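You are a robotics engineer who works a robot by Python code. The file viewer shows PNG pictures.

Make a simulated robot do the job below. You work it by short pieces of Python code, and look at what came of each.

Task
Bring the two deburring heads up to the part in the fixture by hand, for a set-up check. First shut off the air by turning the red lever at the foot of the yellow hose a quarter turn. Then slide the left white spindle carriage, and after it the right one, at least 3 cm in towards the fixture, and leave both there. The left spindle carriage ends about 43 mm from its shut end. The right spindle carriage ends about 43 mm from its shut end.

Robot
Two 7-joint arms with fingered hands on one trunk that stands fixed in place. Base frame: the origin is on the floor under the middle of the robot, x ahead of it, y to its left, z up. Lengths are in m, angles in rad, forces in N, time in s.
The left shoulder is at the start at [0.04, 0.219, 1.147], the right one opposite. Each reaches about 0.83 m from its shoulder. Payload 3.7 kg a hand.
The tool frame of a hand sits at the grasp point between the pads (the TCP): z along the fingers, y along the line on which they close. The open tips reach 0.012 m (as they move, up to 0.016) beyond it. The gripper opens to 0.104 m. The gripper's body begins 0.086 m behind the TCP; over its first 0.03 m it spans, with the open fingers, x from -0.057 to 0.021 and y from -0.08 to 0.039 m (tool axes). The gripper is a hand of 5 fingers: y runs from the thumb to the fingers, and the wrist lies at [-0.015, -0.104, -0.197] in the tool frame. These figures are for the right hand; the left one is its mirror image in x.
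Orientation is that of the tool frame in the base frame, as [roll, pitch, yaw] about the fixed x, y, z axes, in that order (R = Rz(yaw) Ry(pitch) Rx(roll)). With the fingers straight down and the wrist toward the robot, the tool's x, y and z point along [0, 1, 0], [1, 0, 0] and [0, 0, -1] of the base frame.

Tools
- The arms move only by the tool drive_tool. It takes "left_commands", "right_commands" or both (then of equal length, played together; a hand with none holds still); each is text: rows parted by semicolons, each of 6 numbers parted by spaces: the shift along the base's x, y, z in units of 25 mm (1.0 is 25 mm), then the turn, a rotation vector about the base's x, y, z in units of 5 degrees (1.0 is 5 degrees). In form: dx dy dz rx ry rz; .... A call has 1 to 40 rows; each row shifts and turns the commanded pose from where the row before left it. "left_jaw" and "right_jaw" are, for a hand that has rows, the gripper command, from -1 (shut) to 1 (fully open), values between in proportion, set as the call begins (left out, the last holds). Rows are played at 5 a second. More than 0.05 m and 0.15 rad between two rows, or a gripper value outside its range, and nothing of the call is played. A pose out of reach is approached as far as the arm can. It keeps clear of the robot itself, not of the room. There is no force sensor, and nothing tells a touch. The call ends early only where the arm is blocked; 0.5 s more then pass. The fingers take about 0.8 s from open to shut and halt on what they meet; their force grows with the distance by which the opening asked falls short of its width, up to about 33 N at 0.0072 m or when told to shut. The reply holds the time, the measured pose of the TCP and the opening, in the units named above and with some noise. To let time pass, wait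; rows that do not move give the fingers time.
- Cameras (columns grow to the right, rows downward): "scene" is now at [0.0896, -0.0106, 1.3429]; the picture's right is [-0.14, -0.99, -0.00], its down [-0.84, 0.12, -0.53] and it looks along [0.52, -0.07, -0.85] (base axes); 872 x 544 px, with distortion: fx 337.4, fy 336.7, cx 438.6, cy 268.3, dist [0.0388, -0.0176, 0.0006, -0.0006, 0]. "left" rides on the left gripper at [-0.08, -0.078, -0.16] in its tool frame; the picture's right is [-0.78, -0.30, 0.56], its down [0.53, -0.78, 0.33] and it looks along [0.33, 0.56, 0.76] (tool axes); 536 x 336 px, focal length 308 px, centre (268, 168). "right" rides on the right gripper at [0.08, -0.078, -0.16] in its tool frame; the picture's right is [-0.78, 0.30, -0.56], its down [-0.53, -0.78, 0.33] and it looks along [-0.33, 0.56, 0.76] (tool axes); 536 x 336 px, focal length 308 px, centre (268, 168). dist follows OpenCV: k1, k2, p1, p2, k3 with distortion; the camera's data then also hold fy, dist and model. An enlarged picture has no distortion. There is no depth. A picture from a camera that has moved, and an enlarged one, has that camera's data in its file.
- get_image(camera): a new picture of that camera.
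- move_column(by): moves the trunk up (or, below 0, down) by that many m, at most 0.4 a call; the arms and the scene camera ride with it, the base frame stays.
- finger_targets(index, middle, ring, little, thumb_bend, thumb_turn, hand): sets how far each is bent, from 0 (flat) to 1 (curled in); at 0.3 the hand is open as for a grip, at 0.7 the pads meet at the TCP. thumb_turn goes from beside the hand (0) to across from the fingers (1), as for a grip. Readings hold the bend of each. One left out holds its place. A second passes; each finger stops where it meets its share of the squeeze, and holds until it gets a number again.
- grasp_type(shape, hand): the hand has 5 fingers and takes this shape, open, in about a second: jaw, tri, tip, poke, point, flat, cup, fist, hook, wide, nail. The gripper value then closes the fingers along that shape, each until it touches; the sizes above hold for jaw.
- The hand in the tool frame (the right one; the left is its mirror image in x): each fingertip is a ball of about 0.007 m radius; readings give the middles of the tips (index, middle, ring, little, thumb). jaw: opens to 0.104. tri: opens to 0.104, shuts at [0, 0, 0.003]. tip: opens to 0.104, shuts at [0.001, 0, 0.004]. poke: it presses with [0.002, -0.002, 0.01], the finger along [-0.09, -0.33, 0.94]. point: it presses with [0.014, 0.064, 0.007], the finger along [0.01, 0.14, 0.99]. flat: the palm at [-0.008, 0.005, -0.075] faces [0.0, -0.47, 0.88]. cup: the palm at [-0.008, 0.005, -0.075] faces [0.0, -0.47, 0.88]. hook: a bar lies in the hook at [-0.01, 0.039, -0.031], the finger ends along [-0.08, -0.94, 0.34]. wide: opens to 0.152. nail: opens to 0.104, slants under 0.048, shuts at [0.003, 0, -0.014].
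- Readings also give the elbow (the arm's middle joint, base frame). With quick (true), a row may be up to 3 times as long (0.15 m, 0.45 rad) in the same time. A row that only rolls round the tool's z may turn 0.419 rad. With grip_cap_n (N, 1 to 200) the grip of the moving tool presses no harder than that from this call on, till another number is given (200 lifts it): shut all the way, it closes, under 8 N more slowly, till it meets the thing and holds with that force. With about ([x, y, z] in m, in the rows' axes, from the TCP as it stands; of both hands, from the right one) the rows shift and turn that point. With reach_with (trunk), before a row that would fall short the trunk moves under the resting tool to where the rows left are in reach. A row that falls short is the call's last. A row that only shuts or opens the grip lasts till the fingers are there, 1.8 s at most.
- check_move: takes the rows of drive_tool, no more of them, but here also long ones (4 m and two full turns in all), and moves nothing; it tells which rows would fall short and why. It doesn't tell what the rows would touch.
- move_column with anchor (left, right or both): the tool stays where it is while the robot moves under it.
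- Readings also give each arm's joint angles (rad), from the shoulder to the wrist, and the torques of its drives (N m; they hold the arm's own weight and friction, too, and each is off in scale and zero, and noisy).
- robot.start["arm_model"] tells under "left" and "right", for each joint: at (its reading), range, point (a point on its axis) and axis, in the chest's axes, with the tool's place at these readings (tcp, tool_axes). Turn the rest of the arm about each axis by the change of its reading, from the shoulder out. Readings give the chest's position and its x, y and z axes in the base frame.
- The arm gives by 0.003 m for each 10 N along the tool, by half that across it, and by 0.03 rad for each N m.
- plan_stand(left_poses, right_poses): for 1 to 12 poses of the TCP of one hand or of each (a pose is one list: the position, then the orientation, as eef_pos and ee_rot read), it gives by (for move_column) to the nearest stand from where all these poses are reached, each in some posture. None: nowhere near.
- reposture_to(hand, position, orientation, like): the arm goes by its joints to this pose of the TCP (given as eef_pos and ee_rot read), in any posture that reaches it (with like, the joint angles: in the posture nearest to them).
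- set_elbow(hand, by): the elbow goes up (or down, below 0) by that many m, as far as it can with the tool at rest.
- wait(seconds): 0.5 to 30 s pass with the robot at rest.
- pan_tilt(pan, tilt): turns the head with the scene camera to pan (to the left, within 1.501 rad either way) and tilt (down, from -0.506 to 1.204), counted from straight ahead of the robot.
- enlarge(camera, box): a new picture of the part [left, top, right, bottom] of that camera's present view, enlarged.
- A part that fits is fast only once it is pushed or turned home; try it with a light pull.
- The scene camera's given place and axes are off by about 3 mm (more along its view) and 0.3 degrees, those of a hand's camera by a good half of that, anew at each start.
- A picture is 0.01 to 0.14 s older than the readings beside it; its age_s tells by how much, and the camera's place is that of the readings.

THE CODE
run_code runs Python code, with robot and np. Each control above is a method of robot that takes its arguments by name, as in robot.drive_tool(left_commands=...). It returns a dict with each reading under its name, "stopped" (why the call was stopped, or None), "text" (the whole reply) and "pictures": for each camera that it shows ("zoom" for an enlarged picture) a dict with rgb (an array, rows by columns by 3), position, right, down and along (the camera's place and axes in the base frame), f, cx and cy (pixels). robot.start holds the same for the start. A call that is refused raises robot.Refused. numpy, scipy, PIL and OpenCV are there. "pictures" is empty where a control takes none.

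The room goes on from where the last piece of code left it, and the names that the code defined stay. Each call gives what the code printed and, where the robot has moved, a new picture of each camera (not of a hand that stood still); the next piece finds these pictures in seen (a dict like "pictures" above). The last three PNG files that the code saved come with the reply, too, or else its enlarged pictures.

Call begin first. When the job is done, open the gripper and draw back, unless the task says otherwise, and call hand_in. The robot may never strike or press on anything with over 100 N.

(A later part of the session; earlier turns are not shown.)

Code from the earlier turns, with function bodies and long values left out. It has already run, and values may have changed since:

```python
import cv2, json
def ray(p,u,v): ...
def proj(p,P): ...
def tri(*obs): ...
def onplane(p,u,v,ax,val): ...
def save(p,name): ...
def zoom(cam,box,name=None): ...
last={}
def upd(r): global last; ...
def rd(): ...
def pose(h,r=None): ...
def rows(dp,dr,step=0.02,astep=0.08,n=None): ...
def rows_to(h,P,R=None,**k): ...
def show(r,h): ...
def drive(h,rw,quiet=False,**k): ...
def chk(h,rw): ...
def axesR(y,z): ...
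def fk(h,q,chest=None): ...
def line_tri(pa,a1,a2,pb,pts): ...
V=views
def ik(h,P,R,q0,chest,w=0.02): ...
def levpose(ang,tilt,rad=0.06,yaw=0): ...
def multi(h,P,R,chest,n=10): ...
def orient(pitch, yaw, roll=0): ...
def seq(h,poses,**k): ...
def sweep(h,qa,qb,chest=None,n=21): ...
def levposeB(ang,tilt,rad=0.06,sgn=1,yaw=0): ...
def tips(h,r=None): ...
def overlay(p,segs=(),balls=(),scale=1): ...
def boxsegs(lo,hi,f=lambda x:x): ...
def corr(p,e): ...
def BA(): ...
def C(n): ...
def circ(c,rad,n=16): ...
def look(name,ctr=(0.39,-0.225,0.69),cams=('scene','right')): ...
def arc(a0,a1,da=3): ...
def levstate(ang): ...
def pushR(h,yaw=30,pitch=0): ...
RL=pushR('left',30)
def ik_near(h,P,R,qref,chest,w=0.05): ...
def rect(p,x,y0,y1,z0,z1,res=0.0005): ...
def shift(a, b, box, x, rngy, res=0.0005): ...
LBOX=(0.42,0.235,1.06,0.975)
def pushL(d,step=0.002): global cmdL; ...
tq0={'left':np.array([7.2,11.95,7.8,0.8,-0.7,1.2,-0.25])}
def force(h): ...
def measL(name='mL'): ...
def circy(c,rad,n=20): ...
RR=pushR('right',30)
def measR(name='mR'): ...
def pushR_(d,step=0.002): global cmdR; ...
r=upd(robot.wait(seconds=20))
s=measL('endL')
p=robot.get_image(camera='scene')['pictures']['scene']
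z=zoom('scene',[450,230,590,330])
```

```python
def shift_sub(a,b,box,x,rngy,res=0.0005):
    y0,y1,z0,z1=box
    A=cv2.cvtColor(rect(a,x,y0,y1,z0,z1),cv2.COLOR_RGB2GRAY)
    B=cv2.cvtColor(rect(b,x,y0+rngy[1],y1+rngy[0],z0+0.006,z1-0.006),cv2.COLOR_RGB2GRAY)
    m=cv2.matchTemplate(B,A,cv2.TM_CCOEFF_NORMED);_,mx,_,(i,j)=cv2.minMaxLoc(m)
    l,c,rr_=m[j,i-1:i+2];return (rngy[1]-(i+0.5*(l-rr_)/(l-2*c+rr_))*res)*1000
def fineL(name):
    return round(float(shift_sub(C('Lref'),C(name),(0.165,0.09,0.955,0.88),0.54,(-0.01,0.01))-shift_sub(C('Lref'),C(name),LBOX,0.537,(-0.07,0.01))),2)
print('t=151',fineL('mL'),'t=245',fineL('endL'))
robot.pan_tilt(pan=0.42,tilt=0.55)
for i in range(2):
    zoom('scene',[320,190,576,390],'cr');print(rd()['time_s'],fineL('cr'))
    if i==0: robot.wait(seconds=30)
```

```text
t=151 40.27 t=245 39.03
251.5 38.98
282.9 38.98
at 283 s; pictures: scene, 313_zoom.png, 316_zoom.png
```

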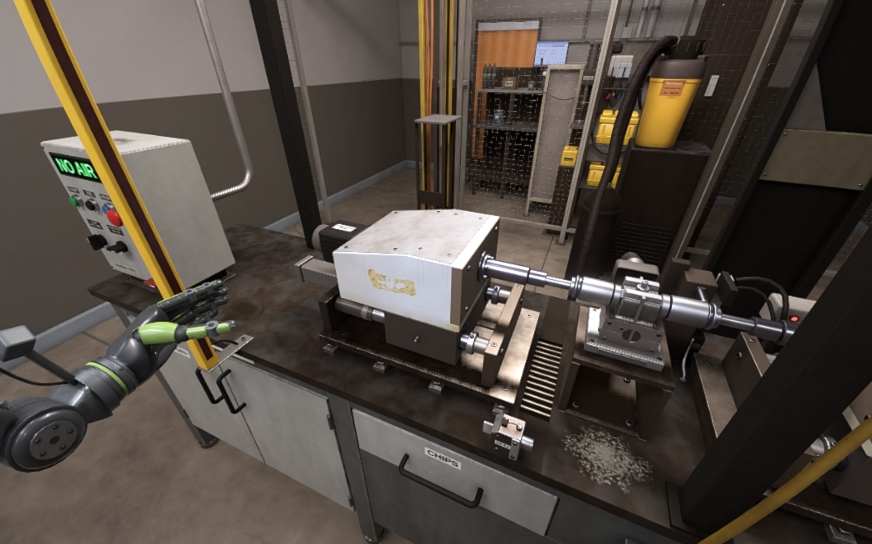

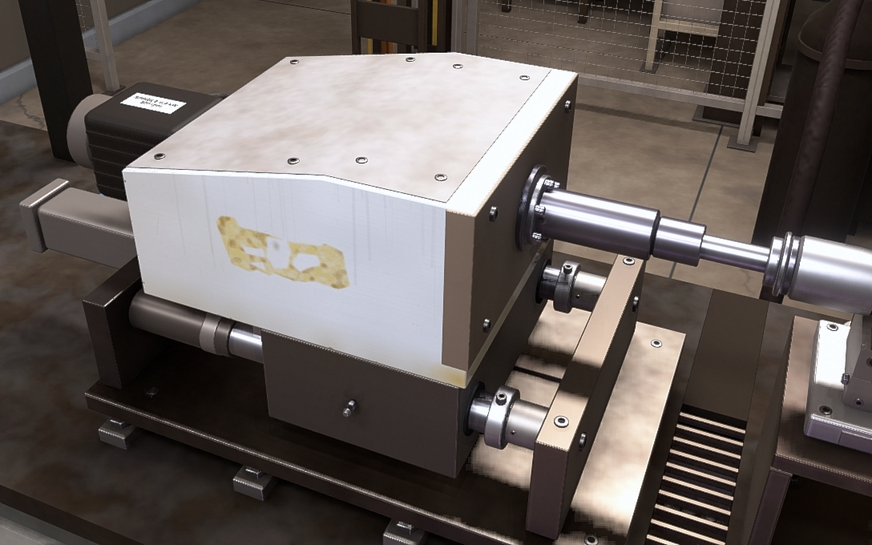

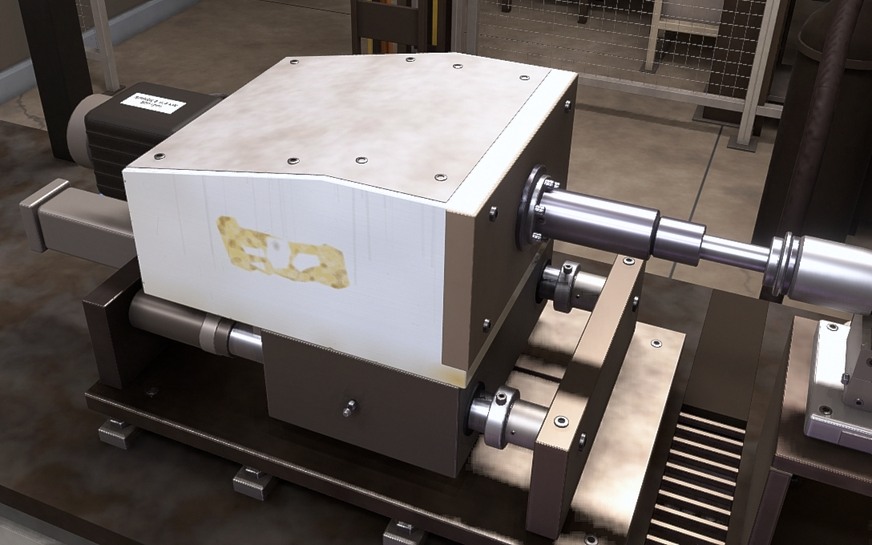

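```python
r=upd(robot.grasp_type(shape='hook',hand='left'));r=upd(robot.wait(seconds=1.0))
r=upd(robot.finger_targets(hand='left',index=0.58,middle=0.56,ring=0.58,little=0.55));r=upd(robot.wait(seconds=1.5))
print(r['left_fingertips'],r['left_bend'])
rw=seq('left',[([0.48,0.48,1.03],RL),([0.548,0.452,1.025],RL)],step=0.015)
t=chk('left',rw)
if 'every row' in t['text']:
    r=drive('left',rw);print(tips('left'))
    tq0['left']=np.array(r['left_joint torques']);yL0=r['left_eef_pos'][1];cmdL=0
    s=measL()
```

```text
[[-0.0056, 0.0241, 0.0047], [0.0104, 0.0255, 0.004], [0.0274, 0.0242, -0.0002], [0.0491, 0.0277, -0.0118], [-0.0485, 0.0484, -0.0412]] [0.57, 0.56, 0.57, 0.55, 0.76, 0.14]
every row is in reach
left fingertips at the last pose, as now bent (base frame): [[0.564, 0.47, 1.032], [0.564, 0.47, 1.015], [0.56, 0.472, 0.999], [0.552, 0.481, 0.977], [0.536, 0.513, 1.075]]
stopped: None | t 294.2 left [0.5487, 0.4509, 1.0251] [2.566, 1.568, 2.046] w 0.0528 
  q [0.766, 1.529, -1.192, 1.866, 2.353, 0.618, 0.723] elbow [0.0641, 0.5361, 1.1297] 
  tq [6.92, 11.51, 7.75, 1.2, -0.9, 1.05, -0.2] chest [-0.0004, 0.0, 1.1448]
[[0.565 0.469 1.031]
 [0.565 0.471 1.015]
 [0.561 0.472 0.998]
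 [0.552 0.481 0.976]
 [0.537 0.513 1.074]]
left carriage (-39.0, 0.0, 1.0) fixed (0.0, 0.0, 0.98) => travel mm 39.0
at 294 s; pictures: scene, left, 325_zoom.png
```

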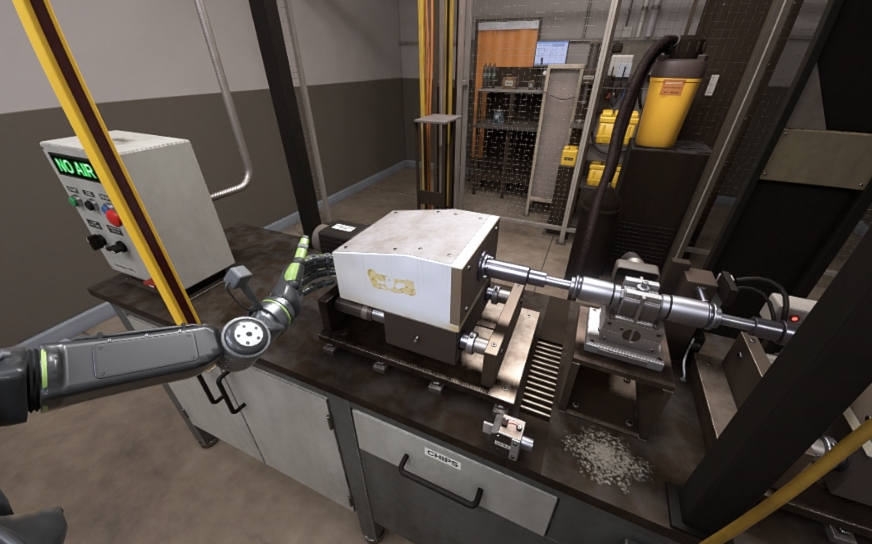

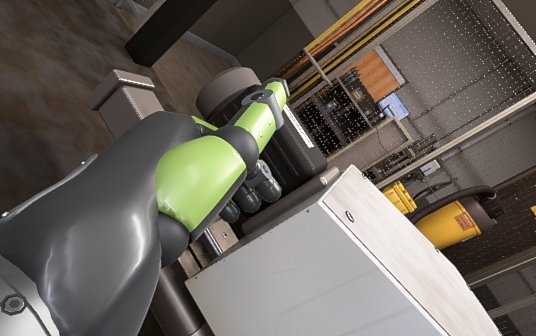

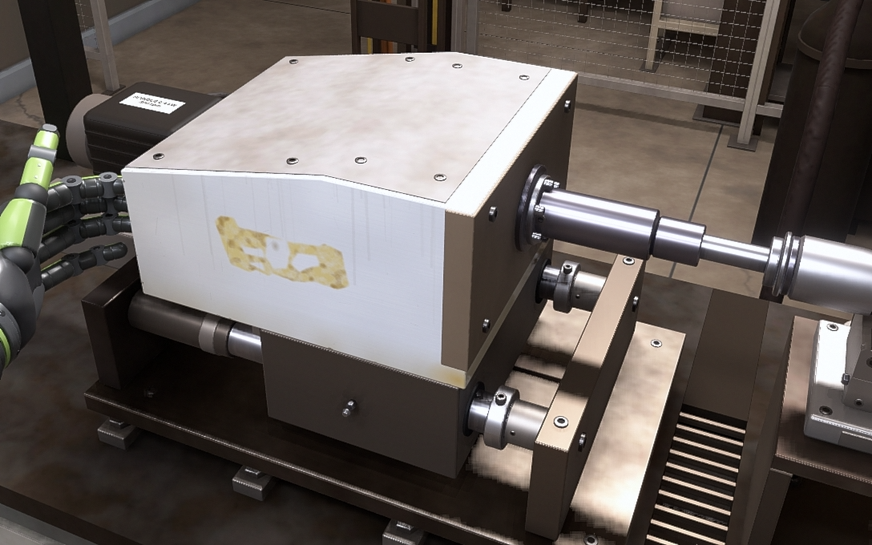

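```python
s=pushL(0.036);F=force('left')
for i in range(6):
    d=min(0.004,(43+s[0])/1000*1.4)
    if d<0.001: break
    s=pushL(d);F=force('left')
    if abs(F[1])>56: break
r=upd(robot.wait(seconds=2))
r=drive('left',rows([0,0.04,0],[0,0,0],n=40))
r=drive('left',rows([0,0.02,0],[0,0,0],n=20));print(tips('left'))
zoom('scene',[320,190,576,390],'cr');print(last['time_s'],fineL('cr'))
```

```text
stopped: None | t 298.3 left [0.5463, 0.4337, 1.0237] [1.932, 1.56, 1.45] w 0.052 
  q [0.768, 1.501, -1.189, 1.948, 2.473, 0.726, 0.562] elbow [0.0721, 0.5352, 1.1208] 
  tq [8.41, -4.91, 7.76, 19.15, -4.69, -5.04, -0.52] chest [-0.0008, 0.0073, 1.1449]
commanded 36.0 hand moved 17.2 tips y [0.454 0.455 0.454 0.464] [0.55, 0.55, 0.58, 0.55, 0.76, 0.14]
left carriage (-39.0, 0.0, 1.0) fixed (0.0, 0.0, 0.97) => travel mm 39.0
force by the hand ~ [ -2.9 -35.5   3.9]  per joint along y [ nan -36.  nan -37. -43. -30.  nan]
stopped: None | t 299.2 left [0.5457, 0.4322, 1.026] [1.723, 1.556, 1.247] w 0.0517 
  q [0.768, 1.497, -1.187, 1.955, 2.484, 0.74, 0.546] elbow [0.0713, 0.5349, 1.1191] 
  tq [7.15, -7.64, 7.13, 21.31, -4.98, -6.05, -0.44] chest [-0.0013, 0.0076, 1.1449]
commanded 40.0 hand moved 18.7 tips y [0.455 0.455 0.454 0.463] [0.55, 0.55, 0.54, 0.55, 0.76, 0.14]
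left carriage (-39.0, 0.0, 1.0) fixed (0.0, 0.0, 0.97) => travel mm 39.0
force by the hand ~ [ -3.2 -40.    2.6]  per joint along y [ nan -42.  nan -41. -47. -35.  nan]
stopped: None | t 300.1 left [0.5471, 0.4323, 1.0264] [1.652, 1.553, 1.184] w 0.0534 
  q [0.771, 1.494, -1.185, 1.963, 2.501, 0.754, 0.522] elbow [0.0777, 0.533, 1.1206] 
  tq [4.93, -10.72, 4.97, 24.05, -4.65, -8.22, -0.41] chest [-0.0017, 0.0073, 1.1462]
commanded 44.0 hand moved 18.6 tips y [0.454 0.456 0.456 0.463] [0.54, 0.53, 0.56, 0.55, 0.76, 0.14]
left carriage (-39.0, 0.0, 1.0) fixed (0.0, 0.0, 0.97) => travel mm 39.0
force by the hand ~ [ -3.2 -46.2  -1.9]  per joint along y [ nan -48.  nan -47. -46. -45.  nan]
stopped: None | t 301.0 left [0.5466, 0.4302, 1.0253] [1.762, 1.556, 1.298] w 0.0532 
  q [0.771, 1.489, -1.185, 1.972, 2.512, 0.768, 0.51] elbow [0.0753, 0.5361, 1.116] 
  tq [7.6, -12.41, 6.83, 26.87, -6.05, -8.33, -0.58] chest [0.0004, 0.0071, 1.145]
commanded 48.0 hand moved 20.7 tips y [0.453 0.455 0.455 0.461] [0.54, 0.54, 0.55, 0.55, 0.76, 0.14]
left carriage (-40.0, 0.0, 1.0) fixed (0.0, 0.0, 0.96) => travel mm 40.0
force by the hand ~ [ -5.8 -51.6   3.9]  per joint along y [ nan -52.  nan -53. -62. -46.  nan]
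stopped: None | t 301.9 left [0.5457, 0.4275, 1.026] [1.987, 1.55, 1.527] w 0.0531 
  q [0.771, 1.485, -1.187, 1.983, 2.522, 0.78, 0.487] elbow [0.078, 0.534, 1.1182] 
  tq [8.29, -13.6, 7.31, 28.13, -6.38, -8.67, -0.4] chest [-0.0001, 0.0075, 1.145]
commanded 52.0 hand moved 23.4 tips y [0.452 0.453 0.451 0.459] [0.53, 0.52, 0.54, 0.55, 0.76, 0.14]
left carriage (-42.0, 0.0, 1.0) fixed (0.5, 0.0, 0.96) => travel mm 42.5
force by the hand ~ [ -5.7 -53.7   5. ]  per joint along y [ nan -55.  nan -55. -65. -47.  nan]
stopped: None | t 312.0 left [0.549, 0.4403, 1.0255] [2.36, 1.567, 1.844] w 0.0578 
  q [0.75, 1.517, -1.175, 1.895, 2.395, 0.648, 0.667] elbow [0.0701, 0.5359, 1.1264] 
  tq [7.23, 10.02, 7.85, 3.33, -1.64, 0.14, -0.23] chest [-0.0013, 0.0005, 1.1436]
stopped: None | t 316.5 left [0.5484, 0.4583, 1.0262] [2.382, 1.565, 1.862] w 0.0588 
  q [0.742, 1.536, -1.169, 1.843, 2.323, 0.6, 0.759] elbow [0.0673, 0.5361, 1.1287] 
  tq [7.53, 10.77, 7.81, 0.58, -0.97, 0.9, -0.17] chest [-0.0013, 0.0007, 1.1449]
[[0.551 0.465 1.029]
 [0.564 0.478 1.016]
 [0.562 0.479 0.999]
 [0.552 0.488 0.977]
 [0.537 0.521 1.075]]
316.5 40.82
at 316 s; pictures: scene, left, 334_zoom.png, 336_zoom.png, 340_zoom.png
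```

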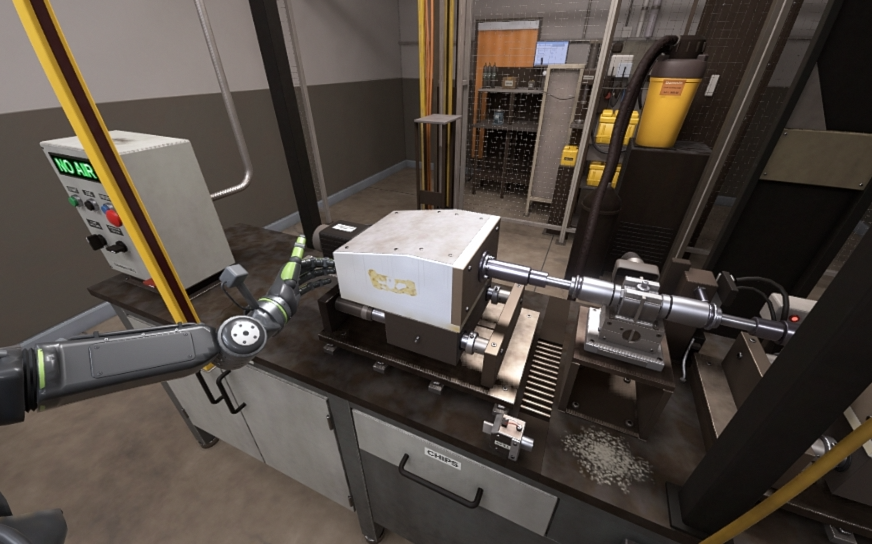

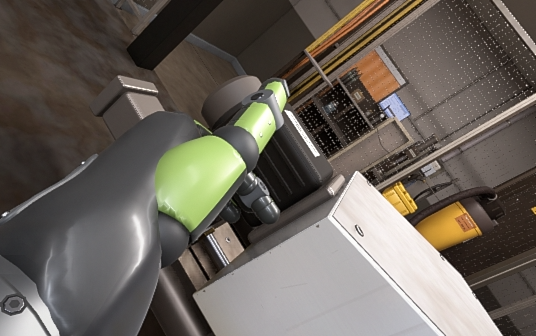

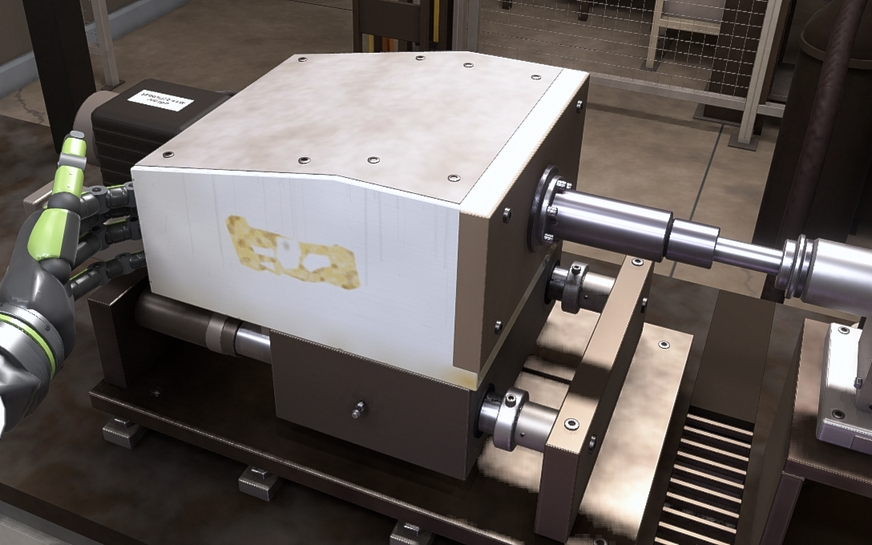

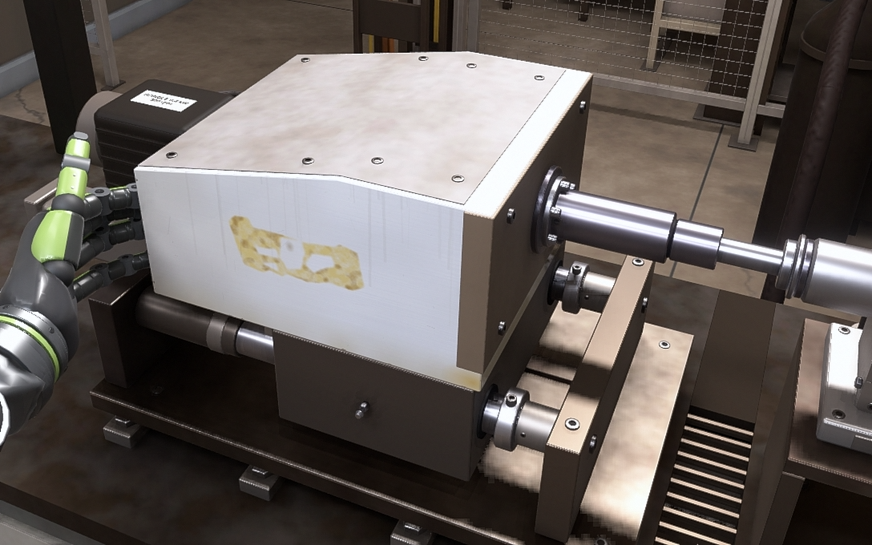

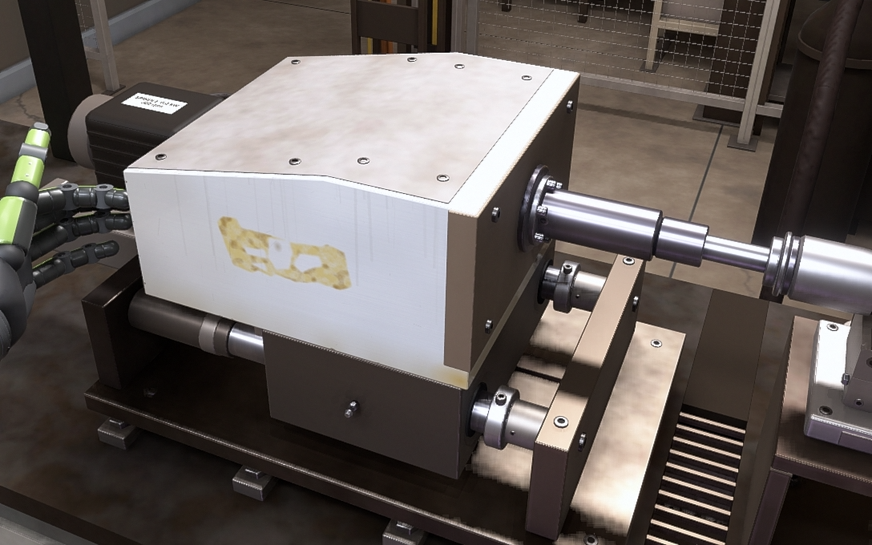

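```python
r=drive('left',seq('left',[([0.52,0.49,1.03],RL),([0.35,0.51,1.05],RL)],step=0.025))
r=upd(robot.grasp_type(shape='jaw',hand='left'))
robot.pan_tilt(pan=-0.8,tilt=0.5);s=measR('endR')
robot.pan_tilt(pan=0.42,tilt=0.55)
zoom('scene',[320,190,576,390],'cr');print('left',fineL('cr'))
r=upd(robot.pan_tilt(pan=-0.14,tilt=1.014));print(r['time_s'],r['left_width'],r['right_width'],r['left_eef_pos'],r['right_eef_pos'])
zoom('scene',[450,230,590,330])
```

```text
stopped: None | t 318.8 left [0.349, 0.5102, 1.0485] [-0.3, 1.566, -0.825] w 0.0588 
  q [0.667, 2.131, -1.569, 2.131, 1.726, 0.908, 1.482] elbow [-0.0525, 0.5006, 1.2626] 
  tq [-0.23, 11.71, 5.98, -1.14, -0.36, 1.54, -0.17] chest [-0.0008, 0.0002, 1.1438]
right carriage (42.0, 0.0, 0.99) fixed (0.5, 0.5, 0.9) => travel mm 41.5
left 40.84
324.9 0.1009 0.1011 [0.3504, 0.5106, 1.0492] [0.3498, -0.6004, 1.0292]
at 325 s; pictures: scene, left, 345_zoom.png, 347_zoom.png, 349_zoom.png
```

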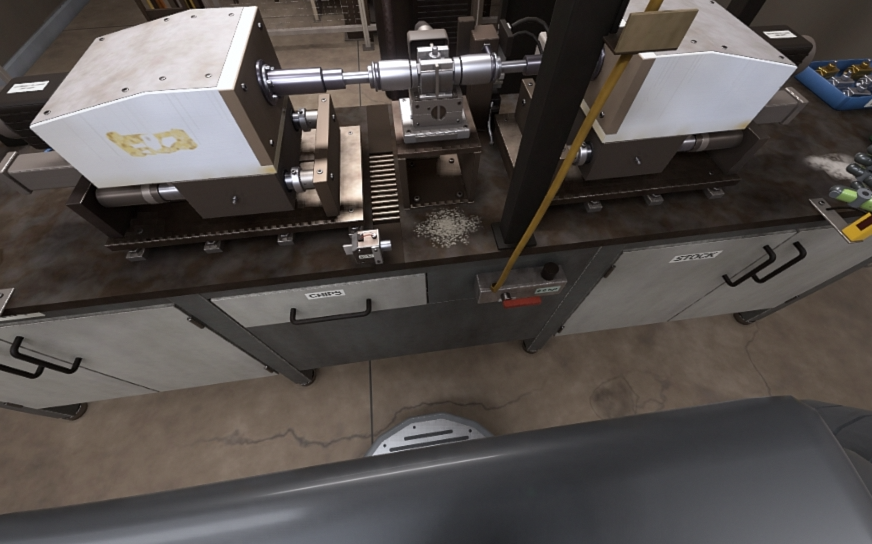

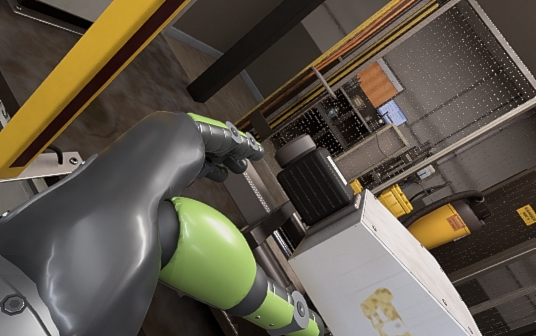

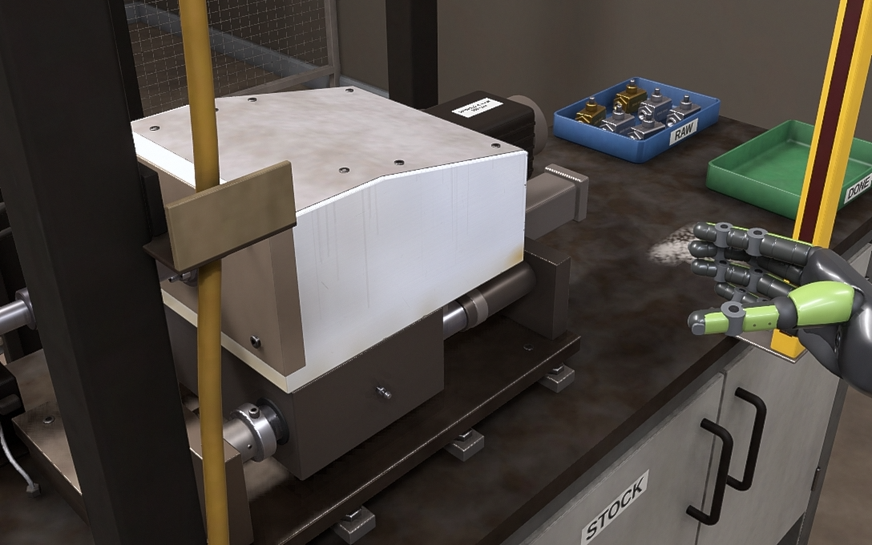

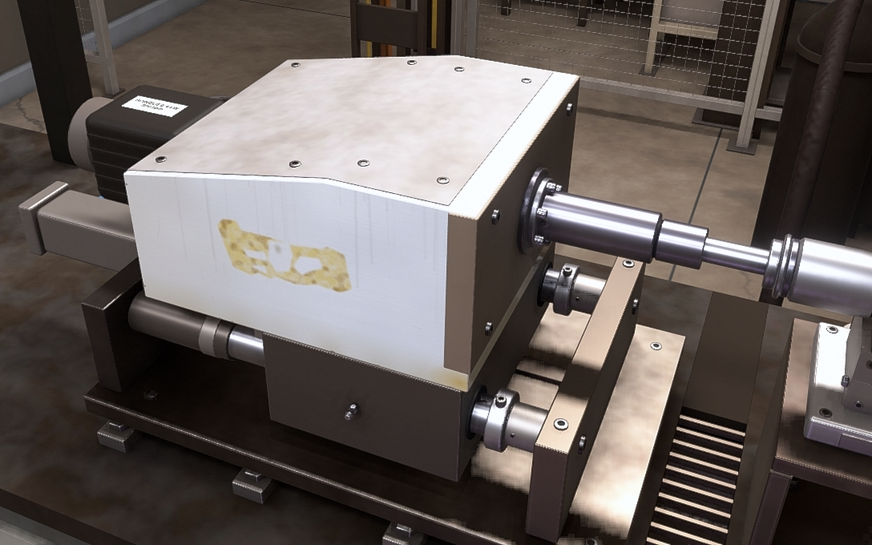

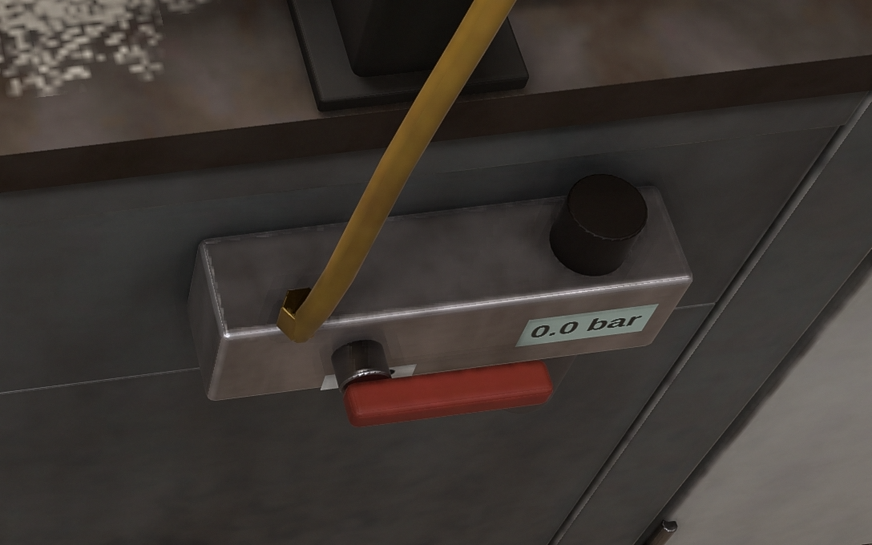

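Request:
hand_in()

```text
Handed in.
```

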